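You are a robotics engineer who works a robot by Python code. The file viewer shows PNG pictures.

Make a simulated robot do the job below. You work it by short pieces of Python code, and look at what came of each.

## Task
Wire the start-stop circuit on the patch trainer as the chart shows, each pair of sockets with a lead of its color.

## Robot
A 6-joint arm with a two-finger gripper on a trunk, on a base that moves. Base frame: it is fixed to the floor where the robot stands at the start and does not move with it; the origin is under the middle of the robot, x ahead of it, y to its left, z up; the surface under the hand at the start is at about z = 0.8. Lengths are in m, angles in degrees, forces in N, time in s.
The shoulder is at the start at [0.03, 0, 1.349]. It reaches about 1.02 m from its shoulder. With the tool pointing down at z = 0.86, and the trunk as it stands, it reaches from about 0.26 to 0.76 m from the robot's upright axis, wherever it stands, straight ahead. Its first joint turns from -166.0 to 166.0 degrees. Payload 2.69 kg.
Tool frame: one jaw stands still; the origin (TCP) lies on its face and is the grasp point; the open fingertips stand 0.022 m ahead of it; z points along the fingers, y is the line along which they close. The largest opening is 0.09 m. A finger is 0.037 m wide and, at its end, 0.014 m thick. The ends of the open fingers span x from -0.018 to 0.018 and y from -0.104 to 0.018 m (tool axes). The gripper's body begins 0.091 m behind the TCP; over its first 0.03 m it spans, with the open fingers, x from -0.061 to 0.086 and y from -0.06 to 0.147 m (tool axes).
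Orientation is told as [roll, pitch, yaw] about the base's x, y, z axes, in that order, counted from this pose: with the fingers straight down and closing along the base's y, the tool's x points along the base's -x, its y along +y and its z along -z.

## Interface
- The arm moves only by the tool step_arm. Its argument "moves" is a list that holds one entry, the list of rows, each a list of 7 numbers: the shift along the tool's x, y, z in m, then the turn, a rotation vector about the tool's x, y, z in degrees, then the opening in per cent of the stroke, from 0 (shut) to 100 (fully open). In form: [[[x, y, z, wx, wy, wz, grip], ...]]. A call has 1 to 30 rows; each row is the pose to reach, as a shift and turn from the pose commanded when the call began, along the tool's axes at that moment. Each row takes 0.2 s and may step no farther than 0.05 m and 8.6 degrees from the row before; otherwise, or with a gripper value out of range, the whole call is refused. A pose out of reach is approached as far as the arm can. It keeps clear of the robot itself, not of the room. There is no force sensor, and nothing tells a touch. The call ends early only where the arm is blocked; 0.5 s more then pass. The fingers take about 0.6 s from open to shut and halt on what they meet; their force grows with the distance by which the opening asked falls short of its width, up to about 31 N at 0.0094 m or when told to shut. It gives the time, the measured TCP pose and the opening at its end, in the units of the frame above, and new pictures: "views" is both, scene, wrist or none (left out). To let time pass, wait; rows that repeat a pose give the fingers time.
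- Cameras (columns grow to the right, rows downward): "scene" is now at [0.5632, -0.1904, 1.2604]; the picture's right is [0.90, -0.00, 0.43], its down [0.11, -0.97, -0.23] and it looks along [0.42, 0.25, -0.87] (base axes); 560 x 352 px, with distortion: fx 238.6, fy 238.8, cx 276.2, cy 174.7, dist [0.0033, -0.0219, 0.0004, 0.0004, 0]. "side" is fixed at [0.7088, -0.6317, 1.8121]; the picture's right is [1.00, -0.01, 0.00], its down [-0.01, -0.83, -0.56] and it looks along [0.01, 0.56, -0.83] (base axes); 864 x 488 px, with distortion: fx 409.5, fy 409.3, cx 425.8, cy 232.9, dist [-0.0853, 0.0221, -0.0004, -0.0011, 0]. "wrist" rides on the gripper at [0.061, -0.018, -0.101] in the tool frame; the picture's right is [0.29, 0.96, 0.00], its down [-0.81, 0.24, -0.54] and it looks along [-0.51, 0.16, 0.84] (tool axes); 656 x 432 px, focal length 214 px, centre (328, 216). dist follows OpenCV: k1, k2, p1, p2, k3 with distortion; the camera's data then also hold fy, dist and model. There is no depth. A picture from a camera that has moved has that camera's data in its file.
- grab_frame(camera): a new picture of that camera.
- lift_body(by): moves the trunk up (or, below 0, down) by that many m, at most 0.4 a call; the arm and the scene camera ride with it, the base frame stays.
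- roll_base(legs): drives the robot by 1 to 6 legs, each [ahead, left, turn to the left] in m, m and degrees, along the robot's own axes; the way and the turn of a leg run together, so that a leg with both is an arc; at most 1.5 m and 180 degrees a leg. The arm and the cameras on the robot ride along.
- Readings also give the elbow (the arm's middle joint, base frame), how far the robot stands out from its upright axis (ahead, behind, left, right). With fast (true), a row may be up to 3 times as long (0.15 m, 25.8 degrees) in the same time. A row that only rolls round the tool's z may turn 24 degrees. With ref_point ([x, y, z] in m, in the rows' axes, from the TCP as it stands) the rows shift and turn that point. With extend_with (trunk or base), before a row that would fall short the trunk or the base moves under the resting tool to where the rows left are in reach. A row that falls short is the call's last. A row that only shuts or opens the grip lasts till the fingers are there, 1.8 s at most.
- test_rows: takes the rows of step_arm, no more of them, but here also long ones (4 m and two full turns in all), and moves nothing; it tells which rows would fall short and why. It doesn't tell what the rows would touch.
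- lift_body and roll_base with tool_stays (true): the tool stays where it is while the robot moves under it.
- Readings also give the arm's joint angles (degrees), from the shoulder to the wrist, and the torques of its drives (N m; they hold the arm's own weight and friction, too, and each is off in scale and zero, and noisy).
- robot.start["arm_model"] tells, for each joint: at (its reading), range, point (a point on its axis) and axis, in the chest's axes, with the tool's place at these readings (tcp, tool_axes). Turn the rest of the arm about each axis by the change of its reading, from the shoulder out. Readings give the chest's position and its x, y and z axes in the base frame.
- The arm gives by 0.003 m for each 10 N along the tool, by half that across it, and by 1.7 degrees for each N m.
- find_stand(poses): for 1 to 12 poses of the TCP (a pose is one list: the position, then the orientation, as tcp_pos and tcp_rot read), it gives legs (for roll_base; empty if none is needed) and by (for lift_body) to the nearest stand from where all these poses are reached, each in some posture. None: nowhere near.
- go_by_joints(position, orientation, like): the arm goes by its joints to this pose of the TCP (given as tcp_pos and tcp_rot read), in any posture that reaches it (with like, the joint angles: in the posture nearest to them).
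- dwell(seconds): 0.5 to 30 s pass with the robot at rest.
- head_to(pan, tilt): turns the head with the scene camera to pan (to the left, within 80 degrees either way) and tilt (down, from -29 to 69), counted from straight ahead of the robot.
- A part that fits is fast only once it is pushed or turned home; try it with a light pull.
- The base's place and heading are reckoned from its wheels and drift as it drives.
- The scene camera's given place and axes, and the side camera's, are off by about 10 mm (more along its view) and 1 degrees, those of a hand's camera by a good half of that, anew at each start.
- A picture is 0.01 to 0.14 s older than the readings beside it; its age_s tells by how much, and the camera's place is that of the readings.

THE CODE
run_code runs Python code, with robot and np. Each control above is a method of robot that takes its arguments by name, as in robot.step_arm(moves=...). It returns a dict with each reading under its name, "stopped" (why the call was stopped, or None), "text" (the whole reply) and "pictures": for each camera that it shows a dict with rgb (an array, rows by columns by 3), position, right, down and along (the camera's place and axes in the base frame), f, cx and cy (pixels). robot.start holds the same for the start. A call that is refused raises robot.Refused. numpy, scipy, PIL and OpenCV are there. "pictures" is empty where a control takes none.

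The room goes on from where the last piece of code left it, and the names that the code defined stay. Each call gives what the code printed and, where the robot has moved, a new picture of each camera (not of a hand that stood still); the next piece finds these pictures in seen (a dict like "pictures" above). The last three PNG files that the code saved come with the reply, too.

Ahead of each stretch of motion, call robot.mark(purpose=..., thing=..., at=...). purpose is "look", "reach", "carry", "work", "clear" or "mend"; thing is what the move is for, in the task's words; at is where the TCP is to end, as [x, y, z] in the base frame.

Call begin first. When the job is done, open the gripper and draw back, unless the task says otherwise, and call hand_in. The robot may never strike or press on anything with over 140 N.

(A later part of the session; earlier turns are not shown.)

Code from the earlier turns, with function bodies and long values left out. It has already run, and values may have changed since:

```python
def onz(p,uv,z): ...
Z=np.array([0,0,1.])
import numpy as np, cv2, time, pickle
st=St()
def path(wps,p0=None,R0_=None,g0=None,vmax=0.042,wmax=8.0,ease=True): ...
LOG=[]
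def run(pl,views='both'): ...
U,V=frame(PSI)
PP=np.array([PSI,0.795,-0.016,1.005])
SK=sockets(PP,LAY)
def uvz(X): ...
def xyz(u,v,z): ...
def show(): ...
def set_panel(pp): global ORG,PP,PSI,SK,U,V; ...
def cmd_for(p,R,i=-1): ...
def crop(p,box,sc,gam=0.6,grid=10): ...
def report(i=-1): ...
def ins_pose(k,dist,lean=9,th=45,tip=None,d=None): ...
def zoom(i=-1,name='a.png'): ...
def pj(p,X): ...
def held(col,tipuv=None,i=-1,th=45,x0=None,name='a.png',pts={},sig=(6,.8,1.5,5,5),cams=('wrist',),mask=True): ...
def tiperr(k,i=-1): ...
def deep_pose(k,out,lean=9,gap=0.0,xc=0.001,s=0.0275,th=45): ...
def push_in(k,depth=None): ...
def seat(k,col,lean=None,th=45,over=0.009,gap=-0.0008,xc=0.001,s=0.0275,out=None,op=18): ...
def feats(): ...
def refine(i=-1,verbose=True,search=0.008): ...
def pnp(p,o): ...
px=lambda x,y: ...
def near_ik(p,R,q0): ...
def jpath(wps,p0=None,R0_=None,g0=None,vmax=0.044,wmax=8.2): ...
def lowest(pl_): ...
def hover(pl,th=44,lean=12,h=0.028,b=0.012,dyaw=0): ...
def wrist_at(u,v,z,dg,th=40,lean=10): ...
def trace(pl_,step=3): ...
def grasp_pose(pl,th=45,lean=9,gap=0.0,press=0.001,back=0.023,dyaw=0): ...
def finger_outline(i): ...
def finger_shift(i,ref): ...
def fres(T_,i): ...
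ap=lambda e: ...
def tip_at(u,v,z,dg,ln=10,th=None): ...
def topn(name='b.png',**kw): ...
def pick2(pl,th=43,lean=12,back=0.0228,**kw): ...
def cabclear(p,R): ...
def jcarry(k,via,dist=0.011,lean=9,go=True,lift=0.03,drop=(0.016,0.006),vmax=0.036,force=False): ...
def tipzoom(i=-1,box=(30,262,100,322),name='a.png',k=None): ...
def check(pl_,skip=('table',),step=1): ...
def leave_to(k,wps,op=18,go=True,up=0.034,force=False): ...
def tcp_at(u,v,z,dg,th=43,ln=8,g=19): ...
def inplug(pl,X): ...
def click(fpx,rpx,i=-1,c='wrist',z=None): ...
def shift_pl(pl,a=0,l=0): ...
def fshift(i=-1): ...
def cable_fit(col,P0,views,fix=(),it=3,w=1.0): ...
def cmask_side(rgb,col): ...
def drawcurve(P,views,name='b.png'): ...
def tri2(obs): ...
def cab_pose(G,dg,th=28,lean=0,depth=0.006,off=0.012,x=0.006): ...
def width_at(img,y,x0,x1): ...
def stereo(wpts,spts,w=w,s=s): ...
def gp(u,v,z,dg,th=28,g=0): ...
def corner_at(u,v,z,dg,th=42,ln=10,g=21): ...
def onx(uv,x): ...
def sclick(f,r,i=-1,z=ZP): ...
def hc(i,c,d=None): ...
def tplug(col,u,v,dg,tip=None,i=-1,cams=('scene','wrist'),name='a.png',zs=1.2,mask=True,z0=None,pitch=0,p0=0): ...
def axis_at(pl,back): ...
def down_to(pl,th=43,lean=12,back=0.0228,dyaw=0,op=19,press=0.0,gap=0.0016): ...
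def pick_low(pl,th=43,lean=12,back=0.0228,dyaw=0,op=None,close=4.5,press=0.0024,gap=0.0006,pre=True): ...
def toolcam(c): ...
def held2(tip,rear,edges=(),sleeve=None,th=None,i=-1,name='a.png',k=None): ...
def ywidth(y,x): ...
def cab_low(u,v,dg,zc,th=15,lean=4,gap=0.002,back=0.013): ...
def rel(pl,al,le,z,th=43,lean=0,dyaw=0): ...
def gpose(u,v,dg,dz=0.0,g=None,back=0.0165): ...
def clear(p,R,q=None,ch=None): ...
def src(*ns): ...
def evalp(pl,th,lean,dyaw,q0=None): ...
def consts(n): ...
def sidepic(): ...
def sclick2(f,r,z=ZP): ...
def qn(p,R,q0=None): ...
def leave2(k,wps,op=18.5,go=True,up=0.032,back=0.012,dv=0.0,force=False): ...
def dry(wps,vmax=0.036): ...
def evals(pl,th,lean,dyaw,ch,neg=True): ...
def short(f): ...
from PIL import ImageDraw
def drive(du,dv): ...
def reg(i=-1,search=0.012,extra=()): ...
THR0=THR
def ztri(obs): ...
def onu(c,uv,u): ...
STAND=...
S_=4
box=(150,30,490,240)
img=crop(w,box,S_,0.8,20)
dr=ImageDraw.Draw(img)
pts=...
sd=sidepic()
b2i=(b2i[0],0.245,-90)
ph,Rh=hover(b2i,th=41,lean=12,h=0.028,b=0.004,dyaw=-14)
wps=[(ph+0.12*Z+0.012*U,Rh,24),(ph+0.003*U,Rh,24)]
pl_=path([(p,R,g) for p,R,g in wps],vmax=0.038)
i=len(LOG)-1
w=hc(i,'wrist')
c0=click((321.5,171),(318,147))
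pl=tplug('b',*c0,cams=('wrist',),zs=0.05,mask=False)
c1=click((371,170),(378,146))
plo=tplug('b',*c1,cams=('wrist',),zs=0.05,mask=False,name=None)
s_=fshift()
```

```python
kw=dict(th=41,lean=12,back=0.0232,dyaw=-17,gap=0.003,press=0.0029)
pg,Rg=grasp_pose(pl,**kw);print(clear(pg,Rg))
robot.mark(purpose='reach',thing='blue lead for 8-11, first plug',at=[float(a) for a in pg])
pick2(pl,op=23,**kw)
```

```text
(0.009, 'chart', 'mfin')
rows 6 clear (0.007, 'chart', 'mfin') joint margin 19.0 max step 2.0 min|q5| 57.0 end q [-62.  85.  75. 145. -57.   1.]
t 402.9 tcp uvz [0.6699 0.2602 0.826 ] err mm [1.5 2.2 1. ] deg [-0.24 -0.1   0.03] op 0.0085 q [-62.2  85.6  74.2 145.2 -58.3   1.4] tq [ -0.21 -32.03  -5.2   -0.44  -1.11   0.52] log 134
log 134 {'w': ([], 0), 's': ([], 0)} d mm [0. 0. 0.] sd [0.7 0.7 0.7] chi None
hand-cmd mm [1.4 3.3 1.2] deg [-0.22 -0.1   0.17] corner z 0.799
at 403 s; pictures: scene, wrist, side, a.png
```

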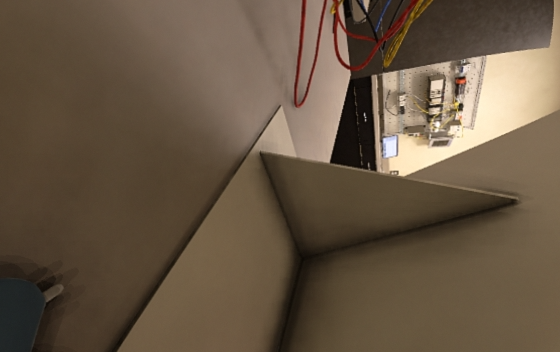

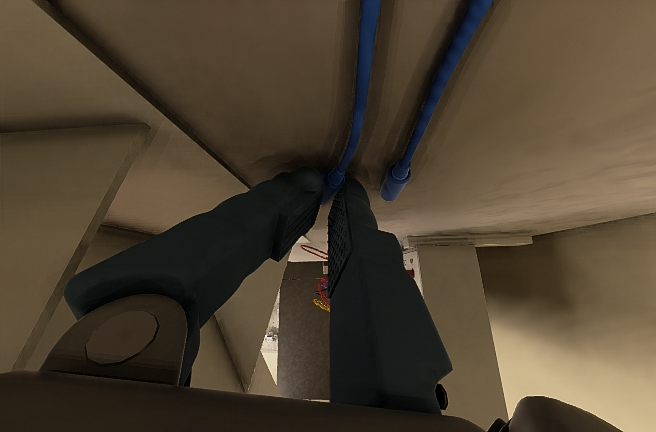

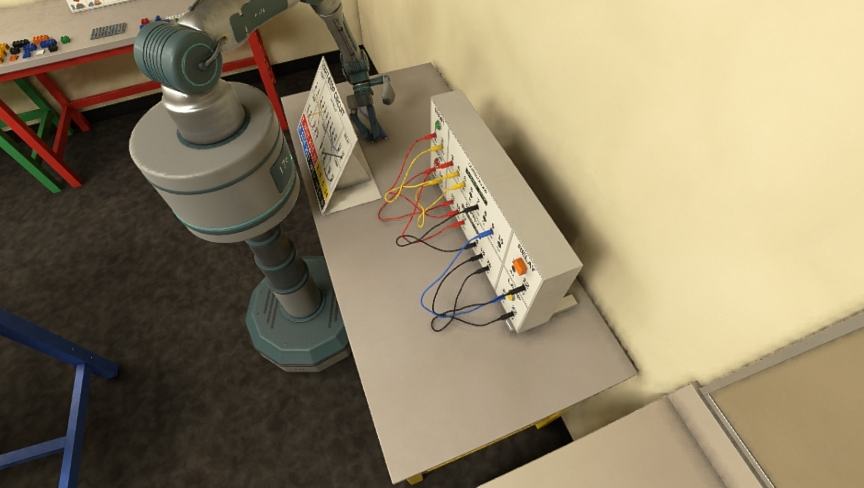

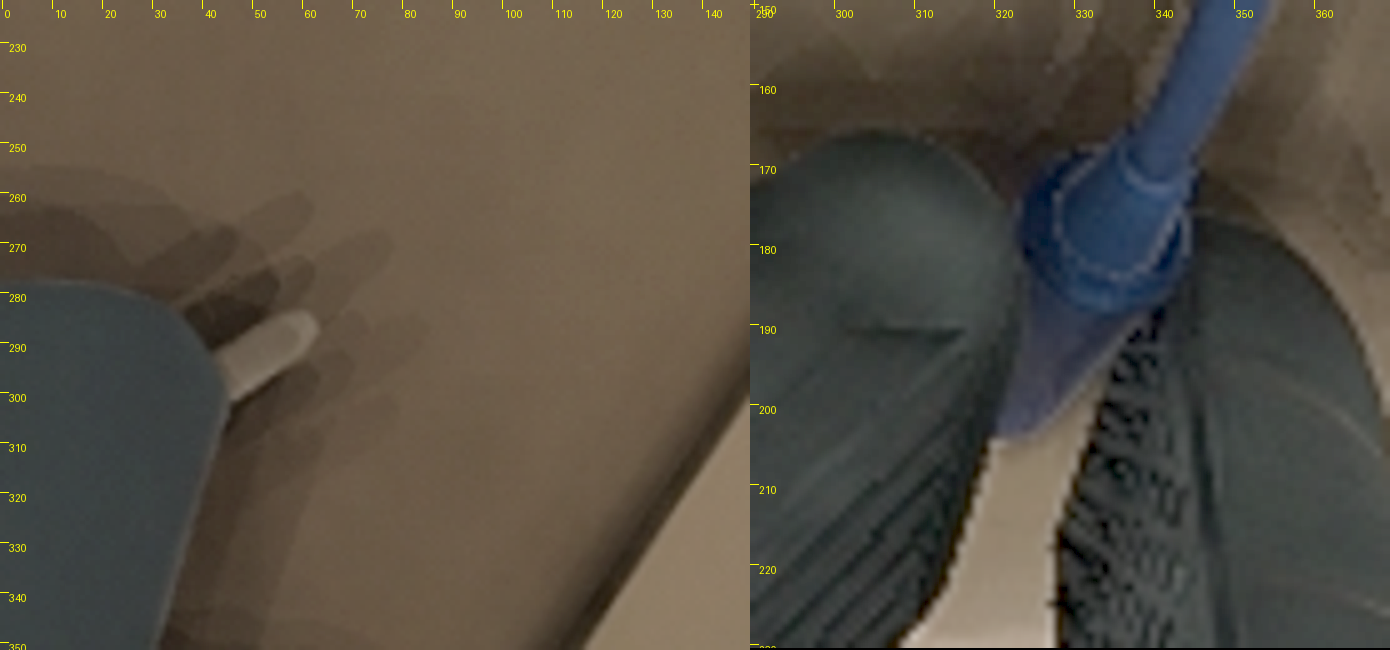

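```python
s_=fshift()
x=held2(np.array((62.5,285))-s_,(333.4,178.5),[(329,199.5),(333.5,194.5)],(340,168.7),th=41,name='b.png')
g_=st.g
wps=[(st.cp+0.035*Z+0.006*U,st.cR,g_),tcp_at(0.70,0.265,1.02,-103,41,12,g_),tcp_at(0.71,0.27,1.22,-90,43,11,g_),tcp_at(0.705,0.27,1.42,-72,48,9,g_),tcp_at(0.70,0.265,1.545,-60,54,8,g_)]
pl_=jpath(wps,vmax=0.036);check(pl_);trace(pl_,2)
```

```text
scene shift (array([2.2552, 4.7853]), np.float64(0.20656761624471628))
held x [-1.8  0.2  3.9 -0.5 -3.2] sd [0.2 0.1 0.2 0.4 0.4] res [ 0.  -0.  -0.1 -0.1  0.2  0.3 -0.2  0.3] room 0.0085 dir [-0.33  -0.944 -0.013]
rows 22 clear (0.013, 'chart', 'mfin') joint margin 19.0 max step 4.7 min|q5| 58.0 end q [-68.  13.  90. 127. -92. -62.]
0 [0.671 0.258 0.842] [-61.  83.  77. 145. -58.   1.] (0.013, 'chart', 'mfin')
2 [0.684 0.261 0.911] [-61.  75.  83. 145. -60.  -1.] (0.039, 'chart', 'mfin')
4 [0.694 0.263 0.98 ] [-61.  66.  87. 145. -62.  -4.] (0.045, 'chart', 'body')
6 [0.703 0.266 1.049] [-61.  58.  91. 145. -65.  -8.] (0.059, 'chart', 'mfin')
8 [0.706 0.267 1.119] [-61.  50.  94. 144. -68. -13.] (0.094, 'chart', 'mfin')
10 [0.708 0.268 1.189] [-62.  43.  96. 142. -72. -20.] (0.146, 'chart', 'mfin')
12 [0.712 0.272 1.259] [-63.  36.  96. 141. -76. -26.] (0.208, 'chart', 'mfin')
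14 [0.712 0.274 1.329] [-64.  30.  96. 139. -80. -34.] (0.245, 'wall', 'head')
16 [0.707 0.271 1.398] [-65.  24.  95. 136. -84. -43.] (0.257, 'wall', 'head')
18 [0.702 0.268 1.468] [-67.  18.  93. 132. -88. -52.] (0.27, 'wall', 'head')
20 [0.701 0.266 1.531] [-68.  14.  91. 128. -91. -60.] (0.282, 'wall', 'head')
21 [0.7   0.265 1.545] [-68.  13.  90. 127. -92. -62.] (0.285, 'wall', 'head')
at 403 s; pictures: b.png
```

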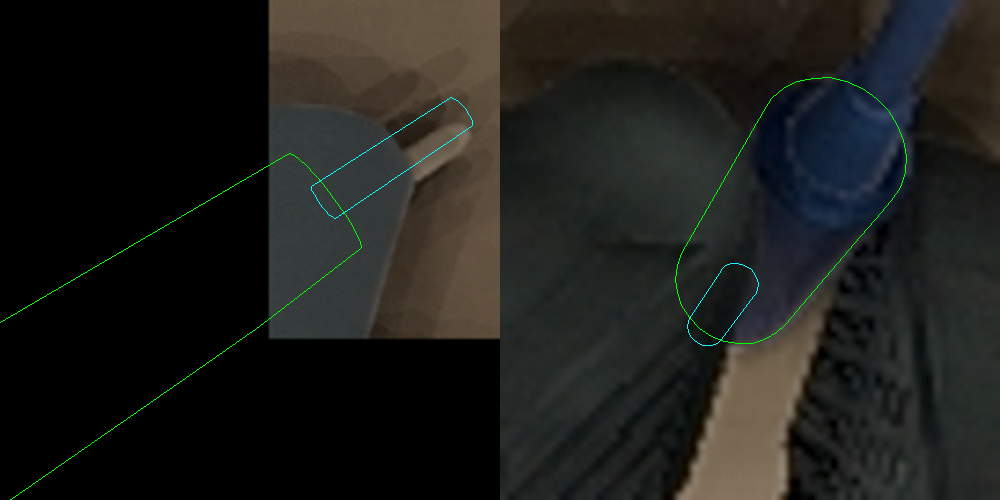

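```python
robot.mark(purpose='carry',thing='blue lead for 8-11, lifted over the other cables',at=[float(a) for a in wps[-1][0]])
run(pl_);show();zoom()
```

```text
t 407.8 tcp uvz [0.7023 0.2671 1.5458] err mm [2.3 2.1 0.8] deg [ 0.28 -0.07 -0.03] op 0.0085 q [-69.   14.2  89.  127.5 -92.3 -61.7] tq [ -0.99 -19.97 -11.25  -1.27  -1.45   0.4 ] log 135
at 408 s; pictures: scene, wrist, side, a.png
```

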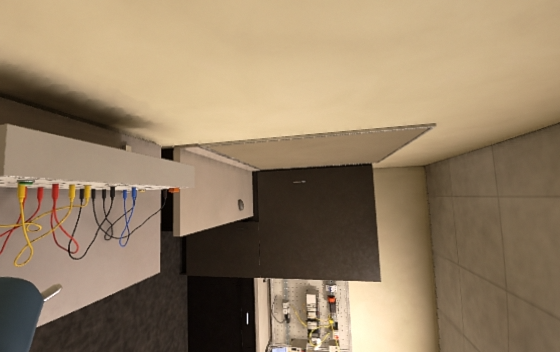

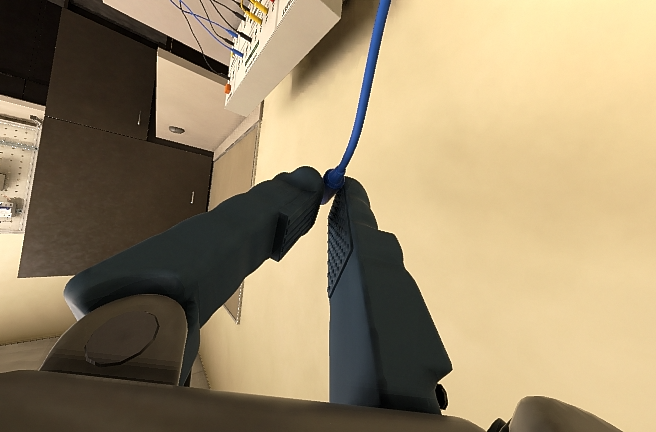

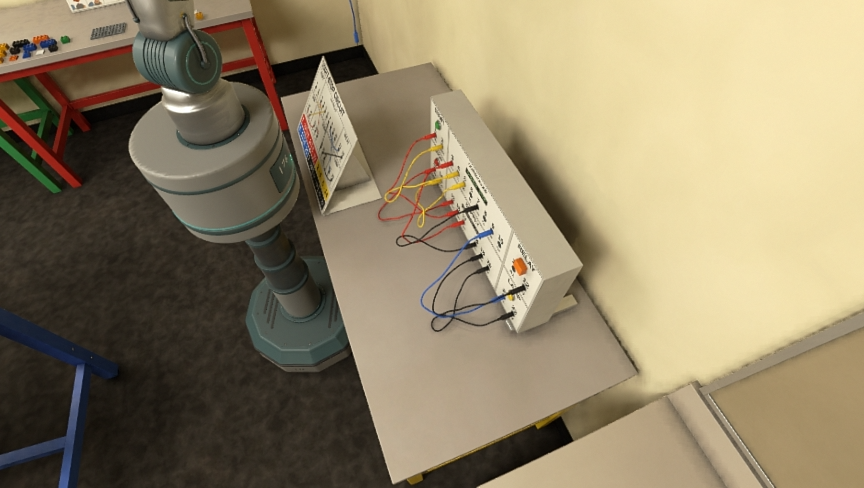

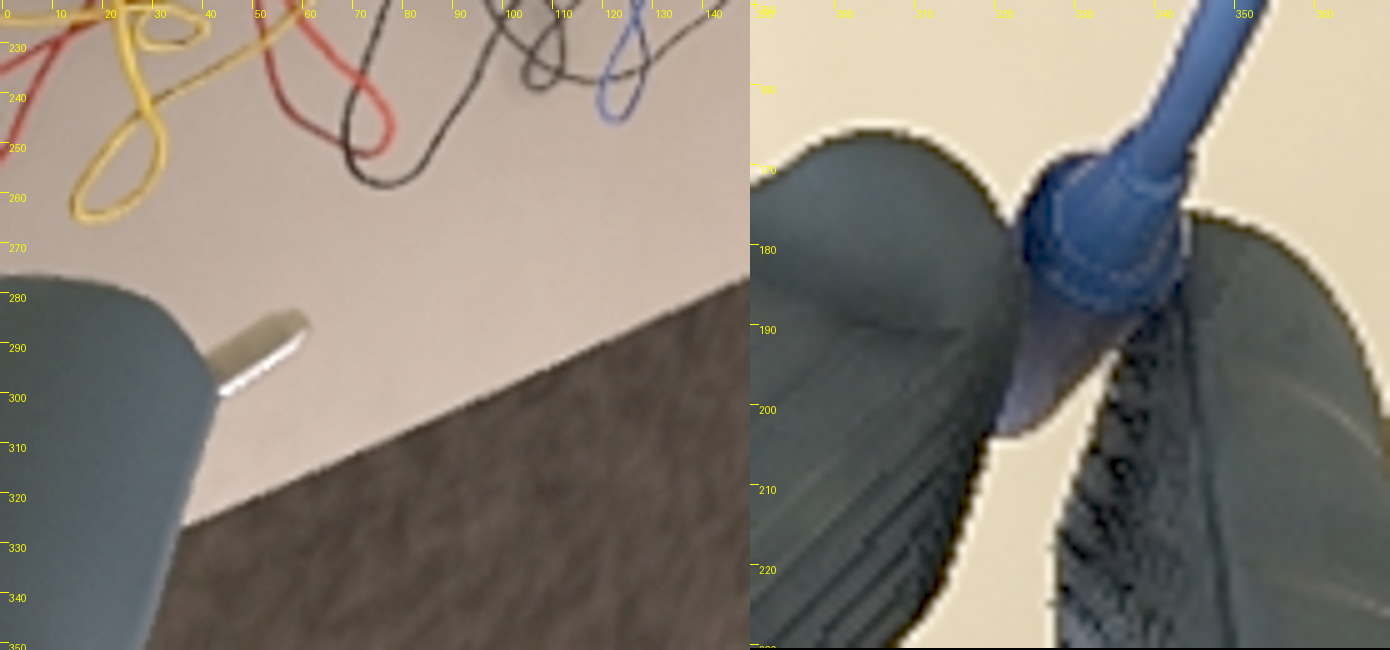

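```python
sd=sidepic()
for z in (1.07,1.10,1.13): print(z,uvz(onz(sd,(357,46),z)).round(3))
cu,cv=uvz(st.ch[0])[:2];du,dv=0.135-cu,-0.46-cv
robot.mark(purpose='carry',thing='blue lead for 8-11 to the front of the panel',at=[float(a) for a in st.p+du*U+dv*V])
PP4=PP.copy()
r=drive(du,dv);STAND=5
print(uvz(st.ch[0]),uvz(st.p),st.q,st.op)
```

```text
1.07 [0.689 0.404 1.07 ]
1.1 [0.68  0.354 1.1  ]
1.13 [0.67  0.303 1.13 ]
[0.09532737188300658, -0.5079483774972242, 0.0] None [0.2812, -0.3817, 0.2]
[ 0.1327 -0.4586  1.3482] [ 0.6095 -0.2374  1.5454] [-69.1  14.2  88.9 127.4 -92.5 -61.7] 0.0085
at 417 s; pictures: scene, wrist, side
```

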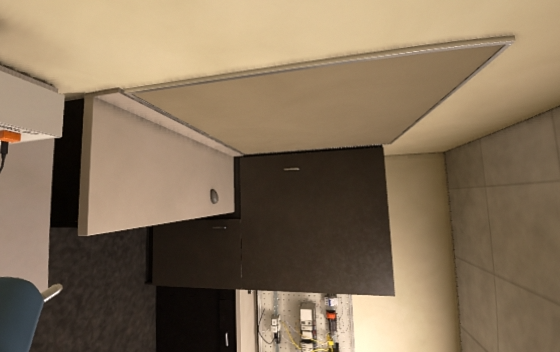

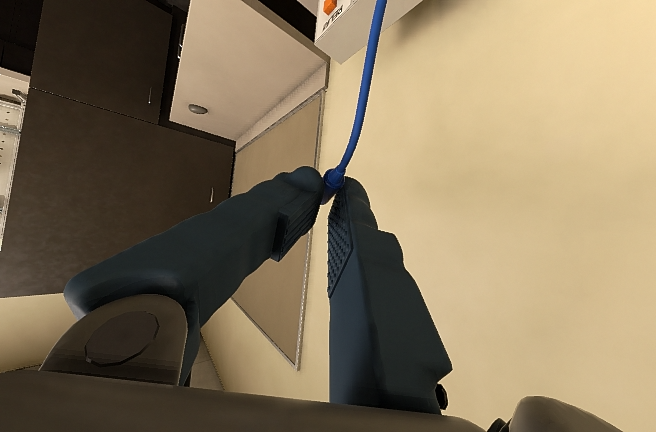

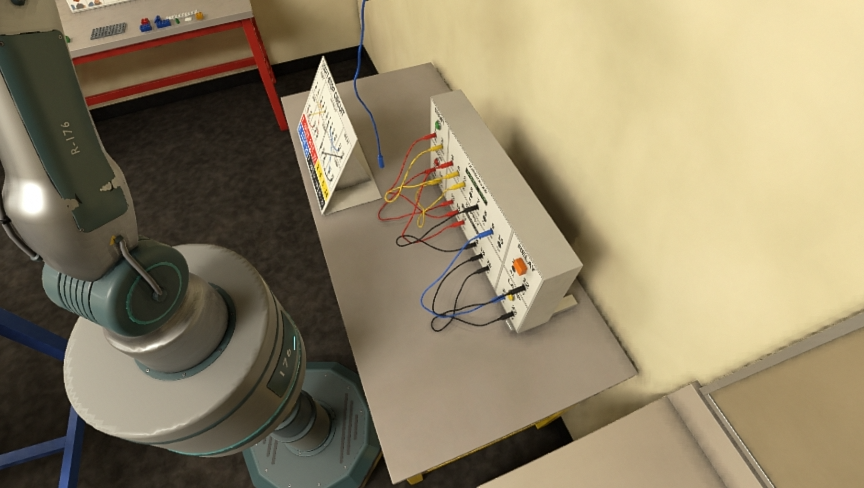

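```python
sd=sidepic()
for z in (1.07,1.10,1.13): print(z,uvz(onz(sd,(382,169),z)).round(3))
g_=st.g
for ln in (0,5,10,16):
    p,R=ins_pose(11,-0.007,ln,st.th);q=qn(p,R,np.array([-20,50,110,0,-30,0.]));c1=clear(p,R,q,st.ch)
    p,R=deep_pose(11,-0.003,lean=ln);print(ln,np.round(q),c1,clear(p,R,qn(p,R,q),st.ch))
pe,Re=ins_pose(11,0.033,2,st.th)
wps=[tcp_at(0.535,-0.25,1.39,-58,50,8,g_),tcp_at(0.495,-0.265,1.23,-52,44,7,g_),tcp_at(0.565,-0.365,1.115,-32,42,5,g_),tcp_at(0.66,-0.45,1.06,-10,41,3,g_),(pe+0.003*Z,Re,g_)]
pl_=jpath(wps,vmax=0.036);check(pl_);trace(pl_,2)
```

```text
1.07 [ 0.6  -0.15  1.07]
1.1 [ 0.594 -0.178  1.1  ]
1.13 [ 0.588 -0.206  1.13 ]
0 [-17.  53. 117.  -8. -32.   2.] (0.01, 'relay', 'mfin') (0.005, 'plug12', 'mfin')
5 [-15.  53. 117. -18. -32.  12.] (0.01, 'relay', 'mfin') (0.001, 'plug12', 'mfin')
10 [-12.  53. 117. -27. -34.  22.] (0.007, 'plug12', 'mfin') (-0.002, 'plug12', 'mfin')
16 [-10.  54. 116. -37. -36.  32.] (0.002, 'plug12', 'mfin') (-0.006, 'plug12', 'mfin')
rows 22 clear (0.043, 'plug12', 'mfin') joint margin 3.3 max step 13.9 min|q5| 37.0 end q [-15.  51. 124. -11. -37.   5.]
0 [ 0.6   -0.237  1.53 ] [-69.  13.  92. 128. -91. -60.] (0.385, 'wall', 'head')
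2 [ 0.568 -0.24   1.466] [-71.  12. 103. 130. -85. -52.] (0.362, 'chest', 'mfin')
4 [ 0.54  -0.248  1.402] [-73.  12. 114. 130. -78. -43.] (0.294, 'chest', 'mfin')
6 [ 0.52  -0.254  1.334] [-74.  13. 122. 129. -69. -35.] (0.233, 'chest', 'mfin')
8 [ 0.504 -0.258  1.264] [-75.  18. 129. 125. -59. -28.] (0.181, 'chest', 'mfin')
10 [ 0.5   -0.283  1.201] [-73.  23. 136. 115. -50. -17.] (0.132, 'chest', 'mfin')
12 [ 0.535 -0.326  1.157] [-64.  28. 141.  90. -44.  -3.] (0.119, 'chest', 'body')
14 [ 0.565 -0.365  1.115] [-53.  34. 144.  62. -41.   4.] (0.101, 'chest', 'wrist')
16 [ 0.613 -0.406  1.086] [-39.  39. 141.  36. -41.   5.] (0.096, 'chest', 'wrist')
18 [ 0.661 -0.451  1.059] [-25.  44. 136.  11. -41.   5.] (0.112, 'chest', 'wrist')
20 [ 0.714 -0.476  1.032] [-17.  50. 127.  -8. -38.   5.] (0.049, 'plug12', 'mfin')
21 [ 0.726 -0.482  1.027] [-15.  51. 124. -11. -37.   5.] (0.035, 'plug12', 'mfin')
at 419 s; pictures: none, as the robot has not moved
```

```python
pe,Re=ins_pose(11,0.033,0,st.th)
wps=[tcp_at(0.53,-0.25,1.39,-58,50,8,g_),tcp_at(0.488,-0.262,1.23,-54,44,7,g_),tcp_at(0.585,-0.36,1.115,-33,41,5,g_),tcp_at(0.67,-0.45,1.06,-10,41,2,g_),(pe+0.003*Z,Re,g_)]
pl_=jpath(wps,vmax=0.036)
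robot.mark(purpose='carry',thing='blue plug to socket 11',at=[float(a) for a in pe])
if check(pl_): run(pl_);show();reg(search=0.014);refine();report();zoom();topn('b.png')
```

```text
rows 22 clear (0.044, 'plug12', 'mfin') joint margin 7.0 max step 13.8 min|q5| 37.0 end q [-16.  51. 124.  -8. -37.   1.]
t 424.2 tcp uvz [ 0.7241 -0.4801  1.0256] err mm [-1.4  0.9 -0.9] deg [ 0.02 -0.11  0.12] op 0.0085 q [-17.3  50.5 125.3  -6.1 -37.6   0.6] tq [ -0.56 -27.66  -2.99   0.18  -2.3    0.43] log 137
n 29 dpsi 0.47 du,dv mm [-6.9 -5.2] chi 0.57
n 31 dpsi 0.0 du,dv mm [-0.  -0.1] chi 0.5
PP [ 0.3621  0.7876 -0.019   1.0058] chest [ 0.1374 -0.4565  1.3493] tcp [ 0.7271 -0.4809  1.0256]
log 137 {'w': ([8], 18), 's': ([11, 10], 10)} d mm [ 0.  -0.  -0.1] sd [0.08 0.07 0.1 ] chi 0.5
hand-cmd mm [-1.5  0.7 -0.4] deg [ 0.02 -0.09  0.1 ] corner z 0.9977
at 425 s; pictures: scene, wrist, side, a.png, b.png
```

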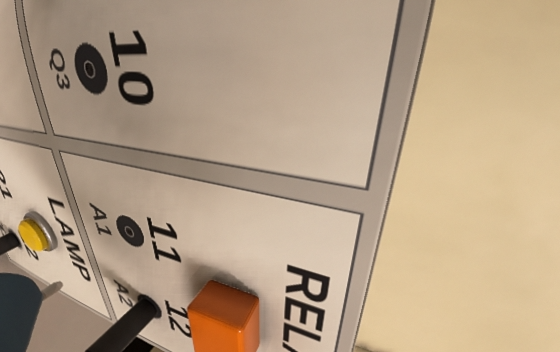

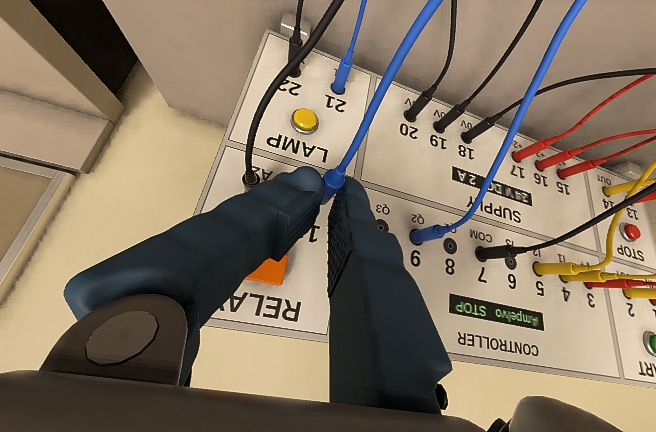

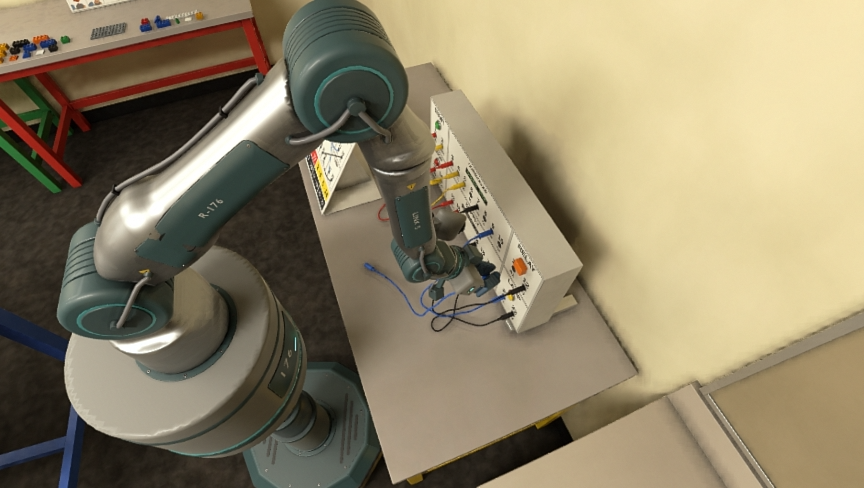

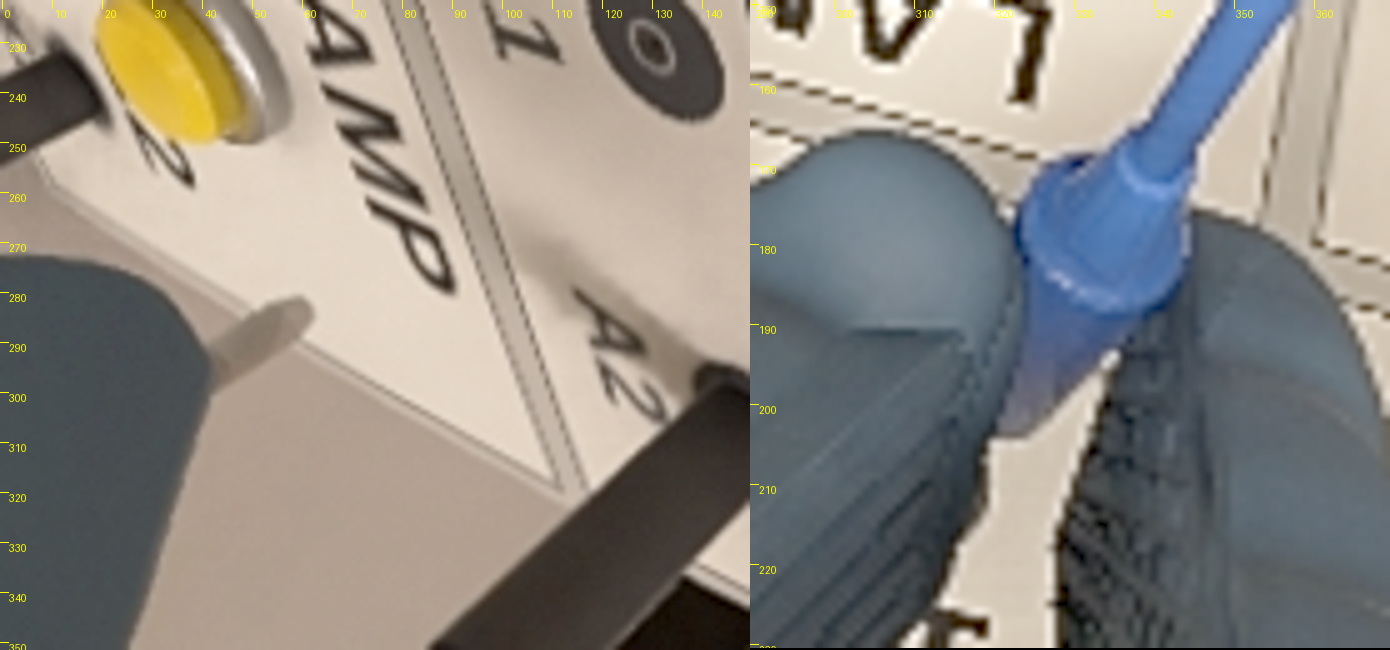

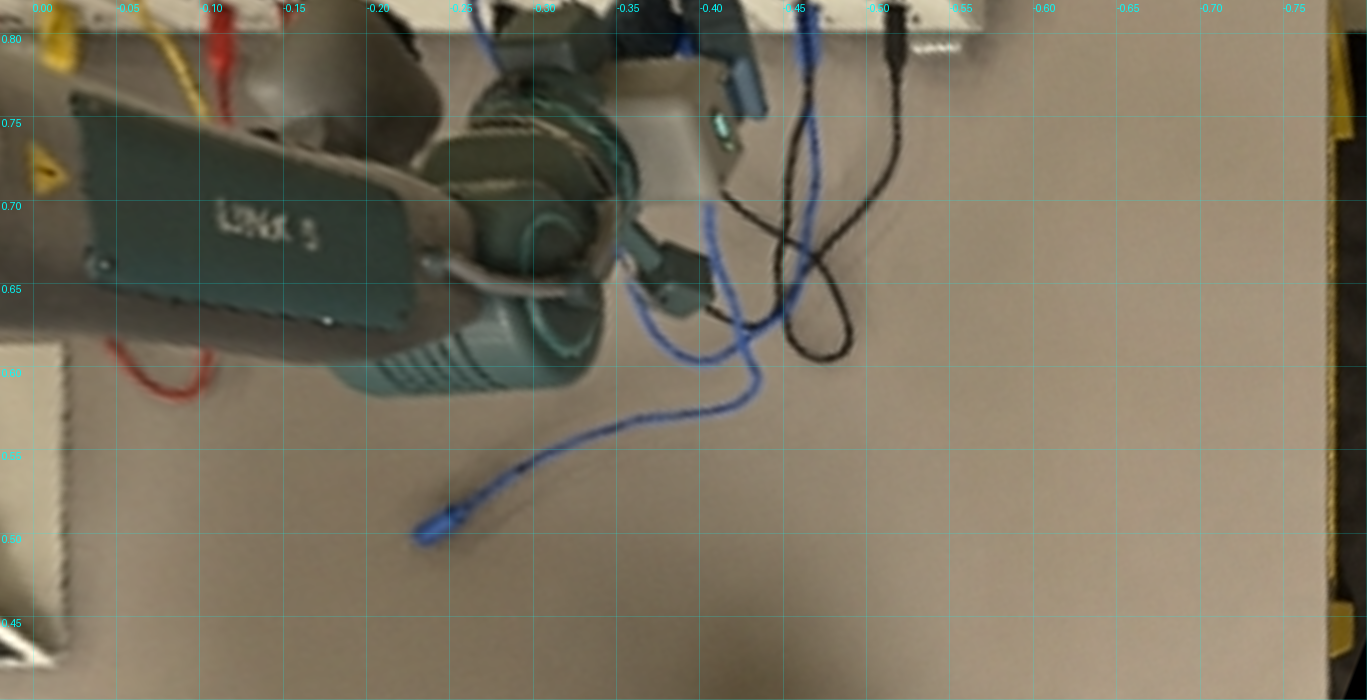

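```python
print(fshift())
held('b',(61.7,282),th=41,x0=st.hx,pts={11:SK[11]},name='b.png',mask=False)
p1,R1=cmd_for(*ins_pose(11,0.009,0,st.th));st.ilean=0
pl_=path([(p1,R1,st.g)],vmax=0.014,wmax=5)
robot.mark(purpose='carry',thing='blue plug to socket 11',at=[float(a) for a in p1])
if abs(st.hx[4]+3)<3 and check(pl_): run(pl_);show();refine();report();zoom();tiperr(11)
```

```text
scene shift (array([-0.2248,  0.065 ]), np.float64(0.13737911731593833))
[-0.2248  0.065 ]
  edges {'wrist': 37} median px 0.19 sd [0.1 0.1 0.2 0.4 0.2]
held x [-1.8  0.2  4.1  0.2 -4.2] tip [-0.0157 -0.0075  0.0367] world tip [ 0.7635 -0.4868  1.0091] dir [ 0.9996 -0.0238  0.0135]
tip - 11 [-31.5  -0.8   3.2]
rows 3 clear (0.026, 'plug12', 'mfin') joint margin 23.8 max step 2.1 min|q5| 33.0 end q [-16.  52. 120. -10. -33.   2.]
t 426.4 tcp uvz [ 0.7509 -0.4808  1.0243] err mm [-0.2  1.1  0.5] deg [-0.15  0.11 -0.07] op 0.0085 q [-17.   51.3 120.9  -8.6 -33.    1.5] tq [ -1.04 -27.72  -4.79   0.21  -2.05   0.39] log 138
log 138 {'w': ([8], 21), 's': ([11, 10], 6)} d mm [-0.5 -0.2  0.2] sd [0.07 0.05 0.1 ] chi 0.71
hand-cmd mm [-0.6  0.5  0.1] deg [-0.13  0.11  0.07] corner z 0.9955
tip - socket mm [-8.2 -0.3  0.4] dir [ 1.    -0.    -0.003]
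at 426 s; pictures: scene, wrist, side, b.png, a.png
```

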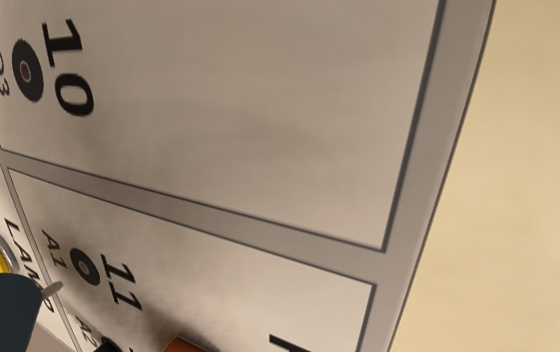

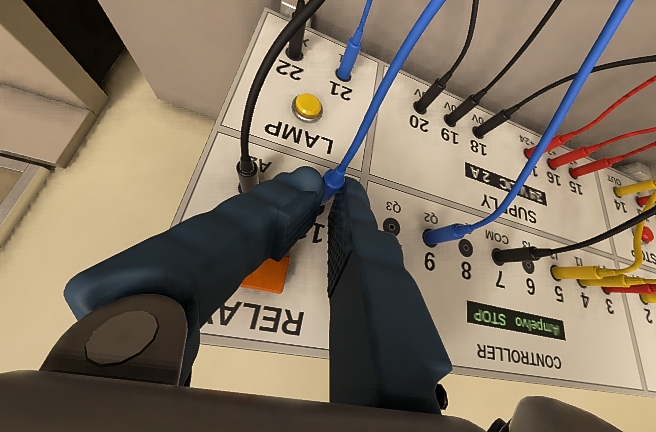

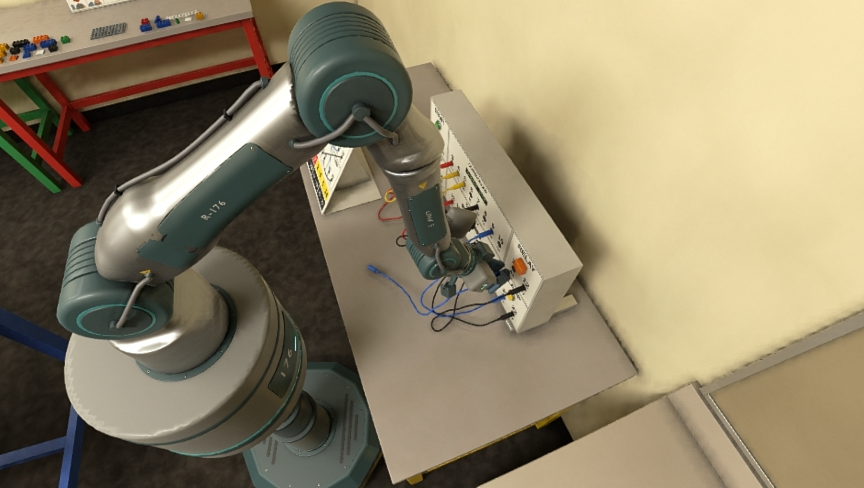

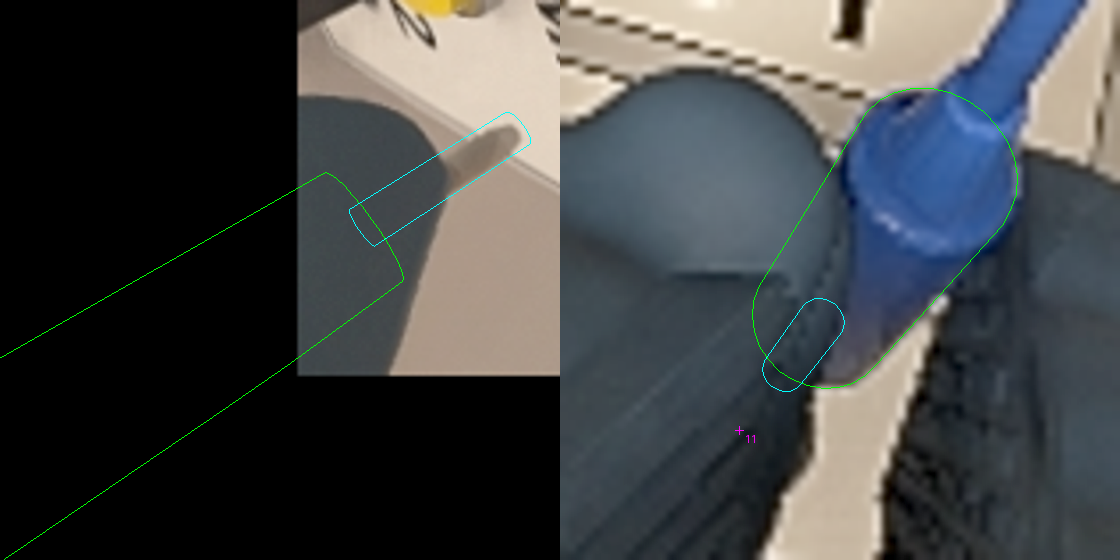

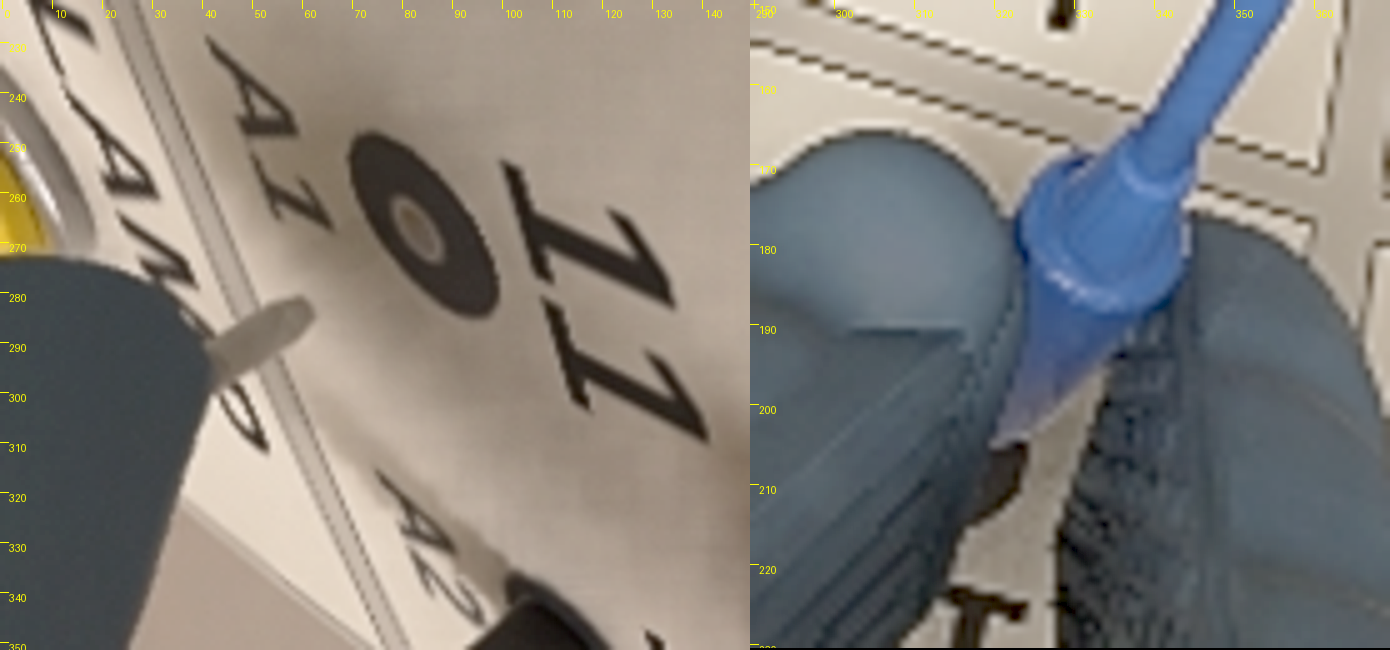

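```python
robot.mark(purpose='work',thing='blue plug into socket 11',at=[float(a) for a in st.p+0.015*U])
push_in(11,0.0075)
```

```text
tip - socket mm [-8.2 -0.3  0.4] dir [ 1.    -0.    -0.003]
t 427.8 tcp uvz [ 0.7657 -0.4815  1.0234] err mm [-2.6  0.2  0.2] deg [0.24 0.23 0.06] op 0.0085 q [-16.9  52.1 118.  -10.1 -31.2   3.2] tq [ -0.6  -29.57  -6.91   0.45  -2.91   0.49] log 139
log 139 {'w': ([8, 10], 25), 's': ([], 1)} d mm [ 0.1 -0.2 -0.3] sd [0.09 0.1  0.1 ] chi 0.56
hand-cmd mm [-2.2  0.2 -0.1] deg [0.26 0.16 0.09] corner z 0.9948
tip - socket mm [ 7.4 -0.2 -0.3] dir [ 1.     0.    -0.001]
room mm 8.4
at 428 s; pictures: scene, wrist, side, a.png
```

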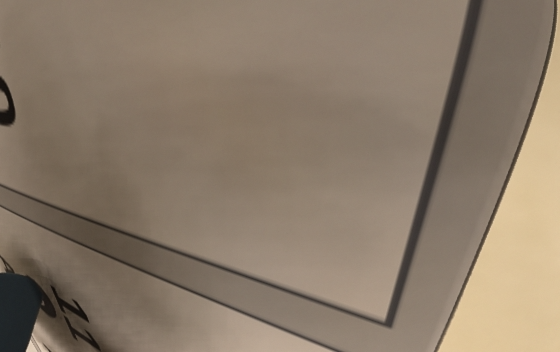

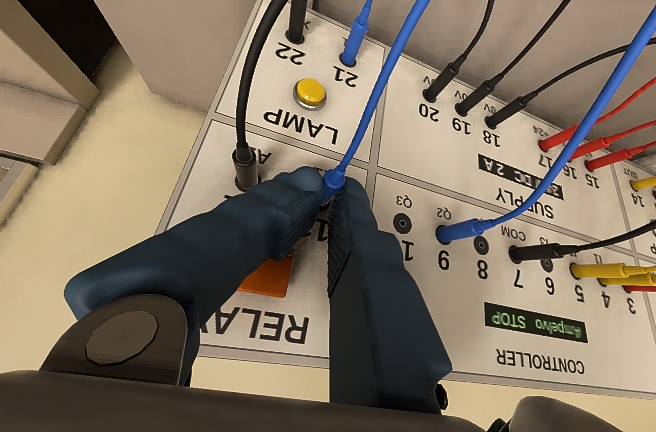

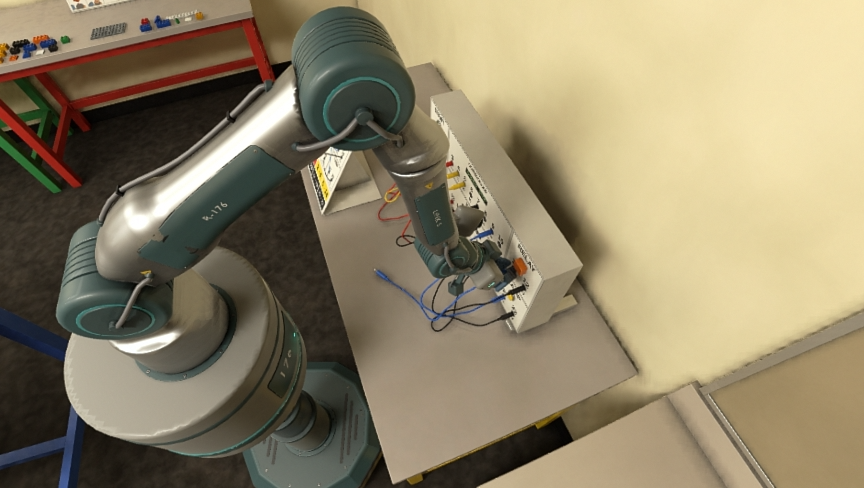

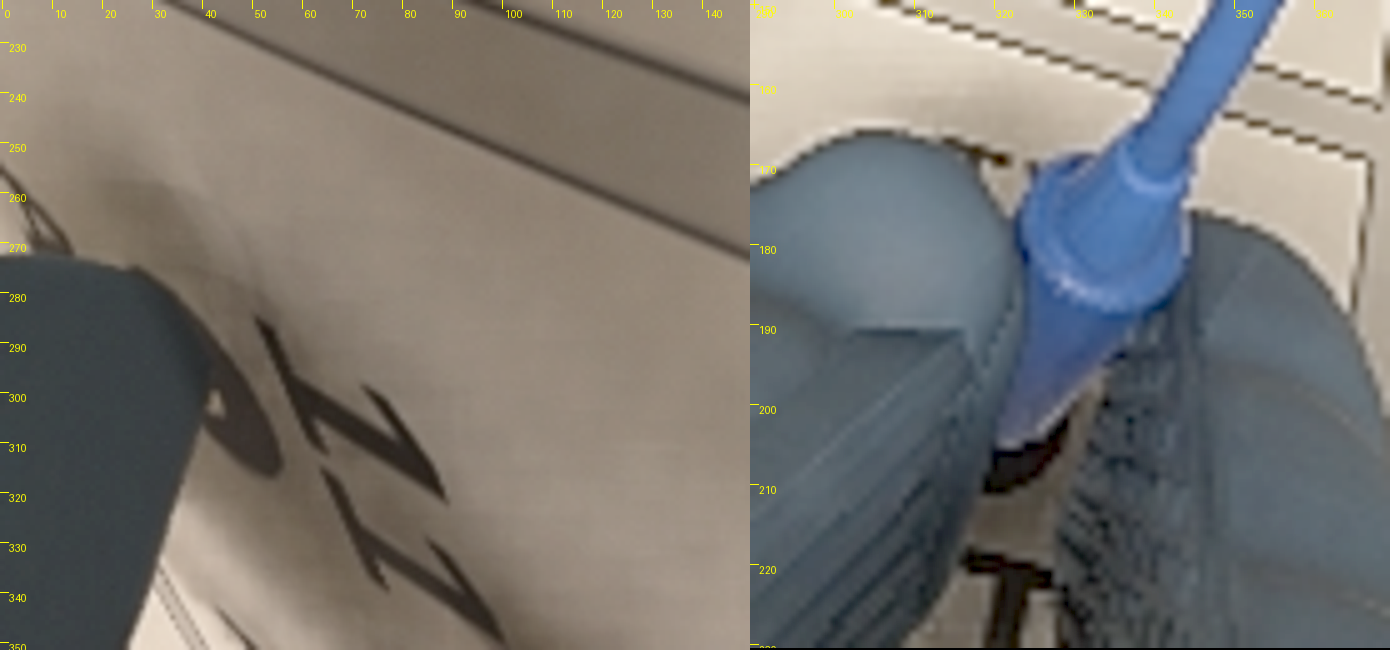

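```python
robot.mark(purpose='work',thing='press the blue plug home in socket 11',at=[float(a) for a in deep_pose(11,0,lean=0)[0]])
seat(11,'b',lean=0,th=45,op=18)
```

```text
tip - socket mm [ 7.4 -0.2 -0.3] dir [ 1.     0.    -0.001]
rows 13 clear (0.008, 'relay', 'mfin') joint margin 27.1 max step 4.6 min|q5| 31.0 end q [-18.  55. 119.  -3. -39.   1.]
t 431.7 tcp uvz [ 0.7635 -0.4793  1.012 ] err mm [ 1.9  2.7 -0.1] deg [-0.2   0.1   0.15] op 0.0103 q [-18.5  54.7 119.9  -2.  -39.8   0.2] tq [  0.05 -28.54  -4.5    0.75  -2.32   0.35] log 140
log 140 {'w': ([8], 23), 's': ([], 1)} d mm [-0.2 -0.7 -0.2] sd [0.1  0.1  0.11] chi 0.65
hand-cmd mm [0.3 1.4 0.1] deg [-0.19  0.09  0.23] corner z 0.9839
  edges {'scene': 27, 'wrist': 21} median px 0.11 sd [0.1 0.3 0.4 0.1 0.1]
socket 11 gap mm 0.2 pitch,yaw [ 0.8 -2.6] off [-0.3 -0.7]
at 432 s; pictures: scene, wrist, side, a.png
```

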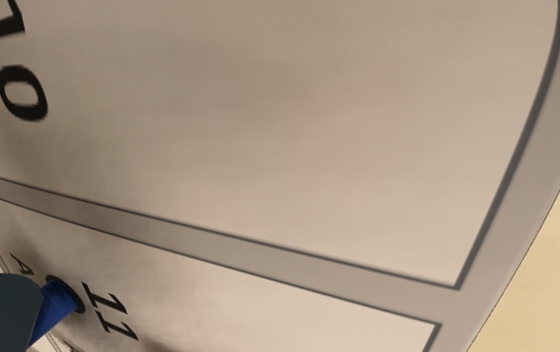

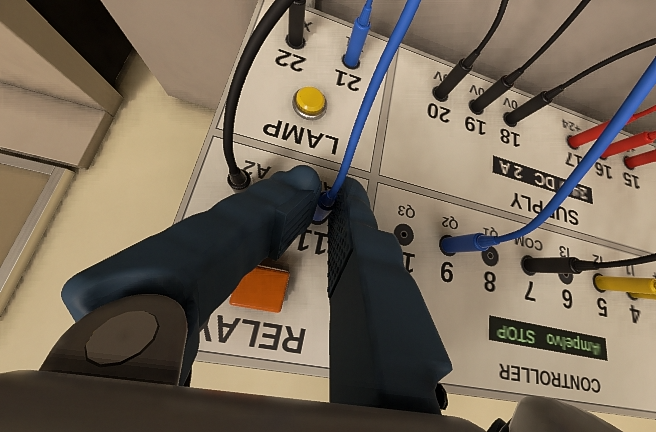

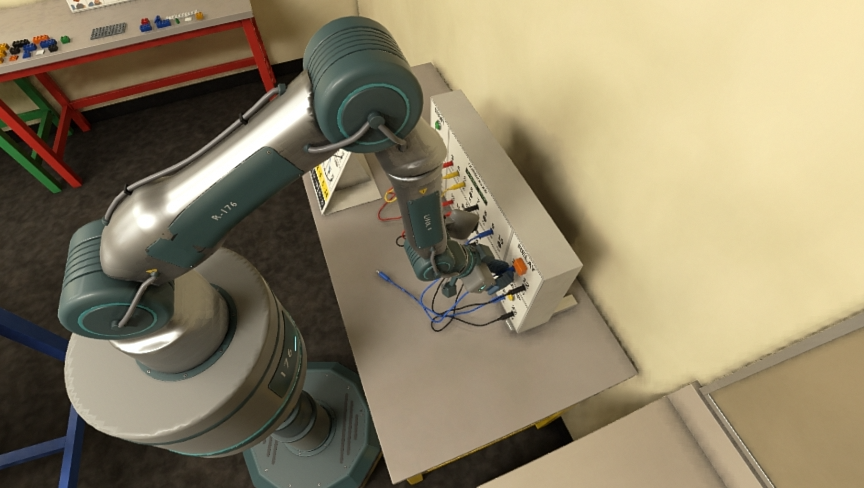

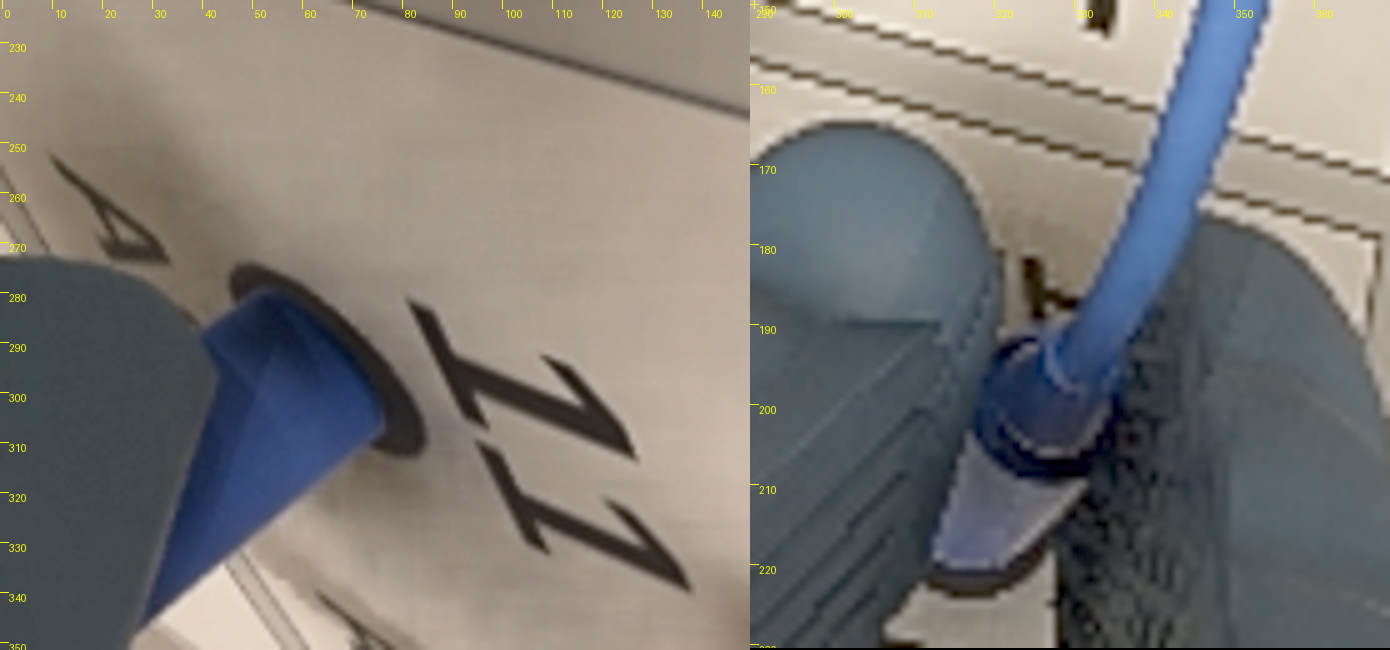

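```python
sd=sidepic();crop(sd,(365,255,465,335),10,0.7,5).save('a.png')
bc=sclick2((379.8,273),(389,280))
ph,Rh=hover(bc,th=42,lean=12,h=0.03,b=0.008,dyaw=-3)
print(evalp(bc,42,12,-3))
wps=[tcp_at(0.665,-0.435,1.06,25,45,5),tcp_at(0.56,-0.335,1.0,80,44,10,20),(ph+0.05*Z,Rh,21),(ph,Rh,21)]
pl_=leave2(11,wps,op=18,back=0.03,up=0.024,dv=0.0,go=False);trace(pl_,2)
```

```text
[  0.527  -0.277 119.44 ] 0.035
[([-25.0, 82.0, 93.0, -129.0, -47.0, 24.0], 35, (0.019, 'table', 'mfin'))]
rows 17 clear (0.048, 'plug11', 'wrist') joint margin 13.2 max step 18.1 min|q5| 44.0 end q [ -24.   77.   97. -130.  -47.   24.]
lowest finger z 0.874 first rows [[0.762, -0.481, 1.012], [0.746, -0.481, 1.025], [0.713, -0.479, 1.047]]
0 [ 0.762 -0.482  1.012] [-18.  55. 120.  -3. -40.   1.] (0.004, 'plug11', 'ffin')
2 [ 0.746 -0.481  1.025] [-18.  53. 123.  -3. -41.   1.] (0.023, 'plug11', 'ffin')
4 [ 0.694 -0.468  1.055] [-14.  47. 132. -20. -44.   4.] (0.073, 'plug11', 'mfin')
6 [ 0.663 -0.432  1.06 ] [-11.  46. 134. -40. -45.   7.] (0.089, 'plug11', 'mfin')
8 [ 0.637 -0.393  1.052] [-12.  47. 133. -57. -45.  10.] (0.106, 'plug11', 'mfin')
10 [ 0.607 -0.362  1.035] [-13.  50. 130. -73. -45.  11.] (0.108, 'plug9', 'mfin')
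12 [ 0.576 -0.341  1.013] [-14.  54. 126. -88. -45.  13.] (0.104, 'chest', 'head')
14 [ 0.549 -0.328  0.988] [ -16.   58.  121. -104.  -45.   16.] (0.105, 'chest', 'head')
16 [ 0.537 -0.315  0.961] [ -20.   63.  113. -118.  -47.   21.] (0.113, 'plug9', 'body')
18 [ 0.541 -0.306  0.906] [ -24.   71.  102. -131.  -48.   26.] (0.065, 'plug11', 'wrist')
20 [ 0.541 -0.306  0.857] [ -24.   77.   97. -130.  -47.   24.] (0.048, 'plug11', 'wrist')
at 432 s; pictures: a.png
```

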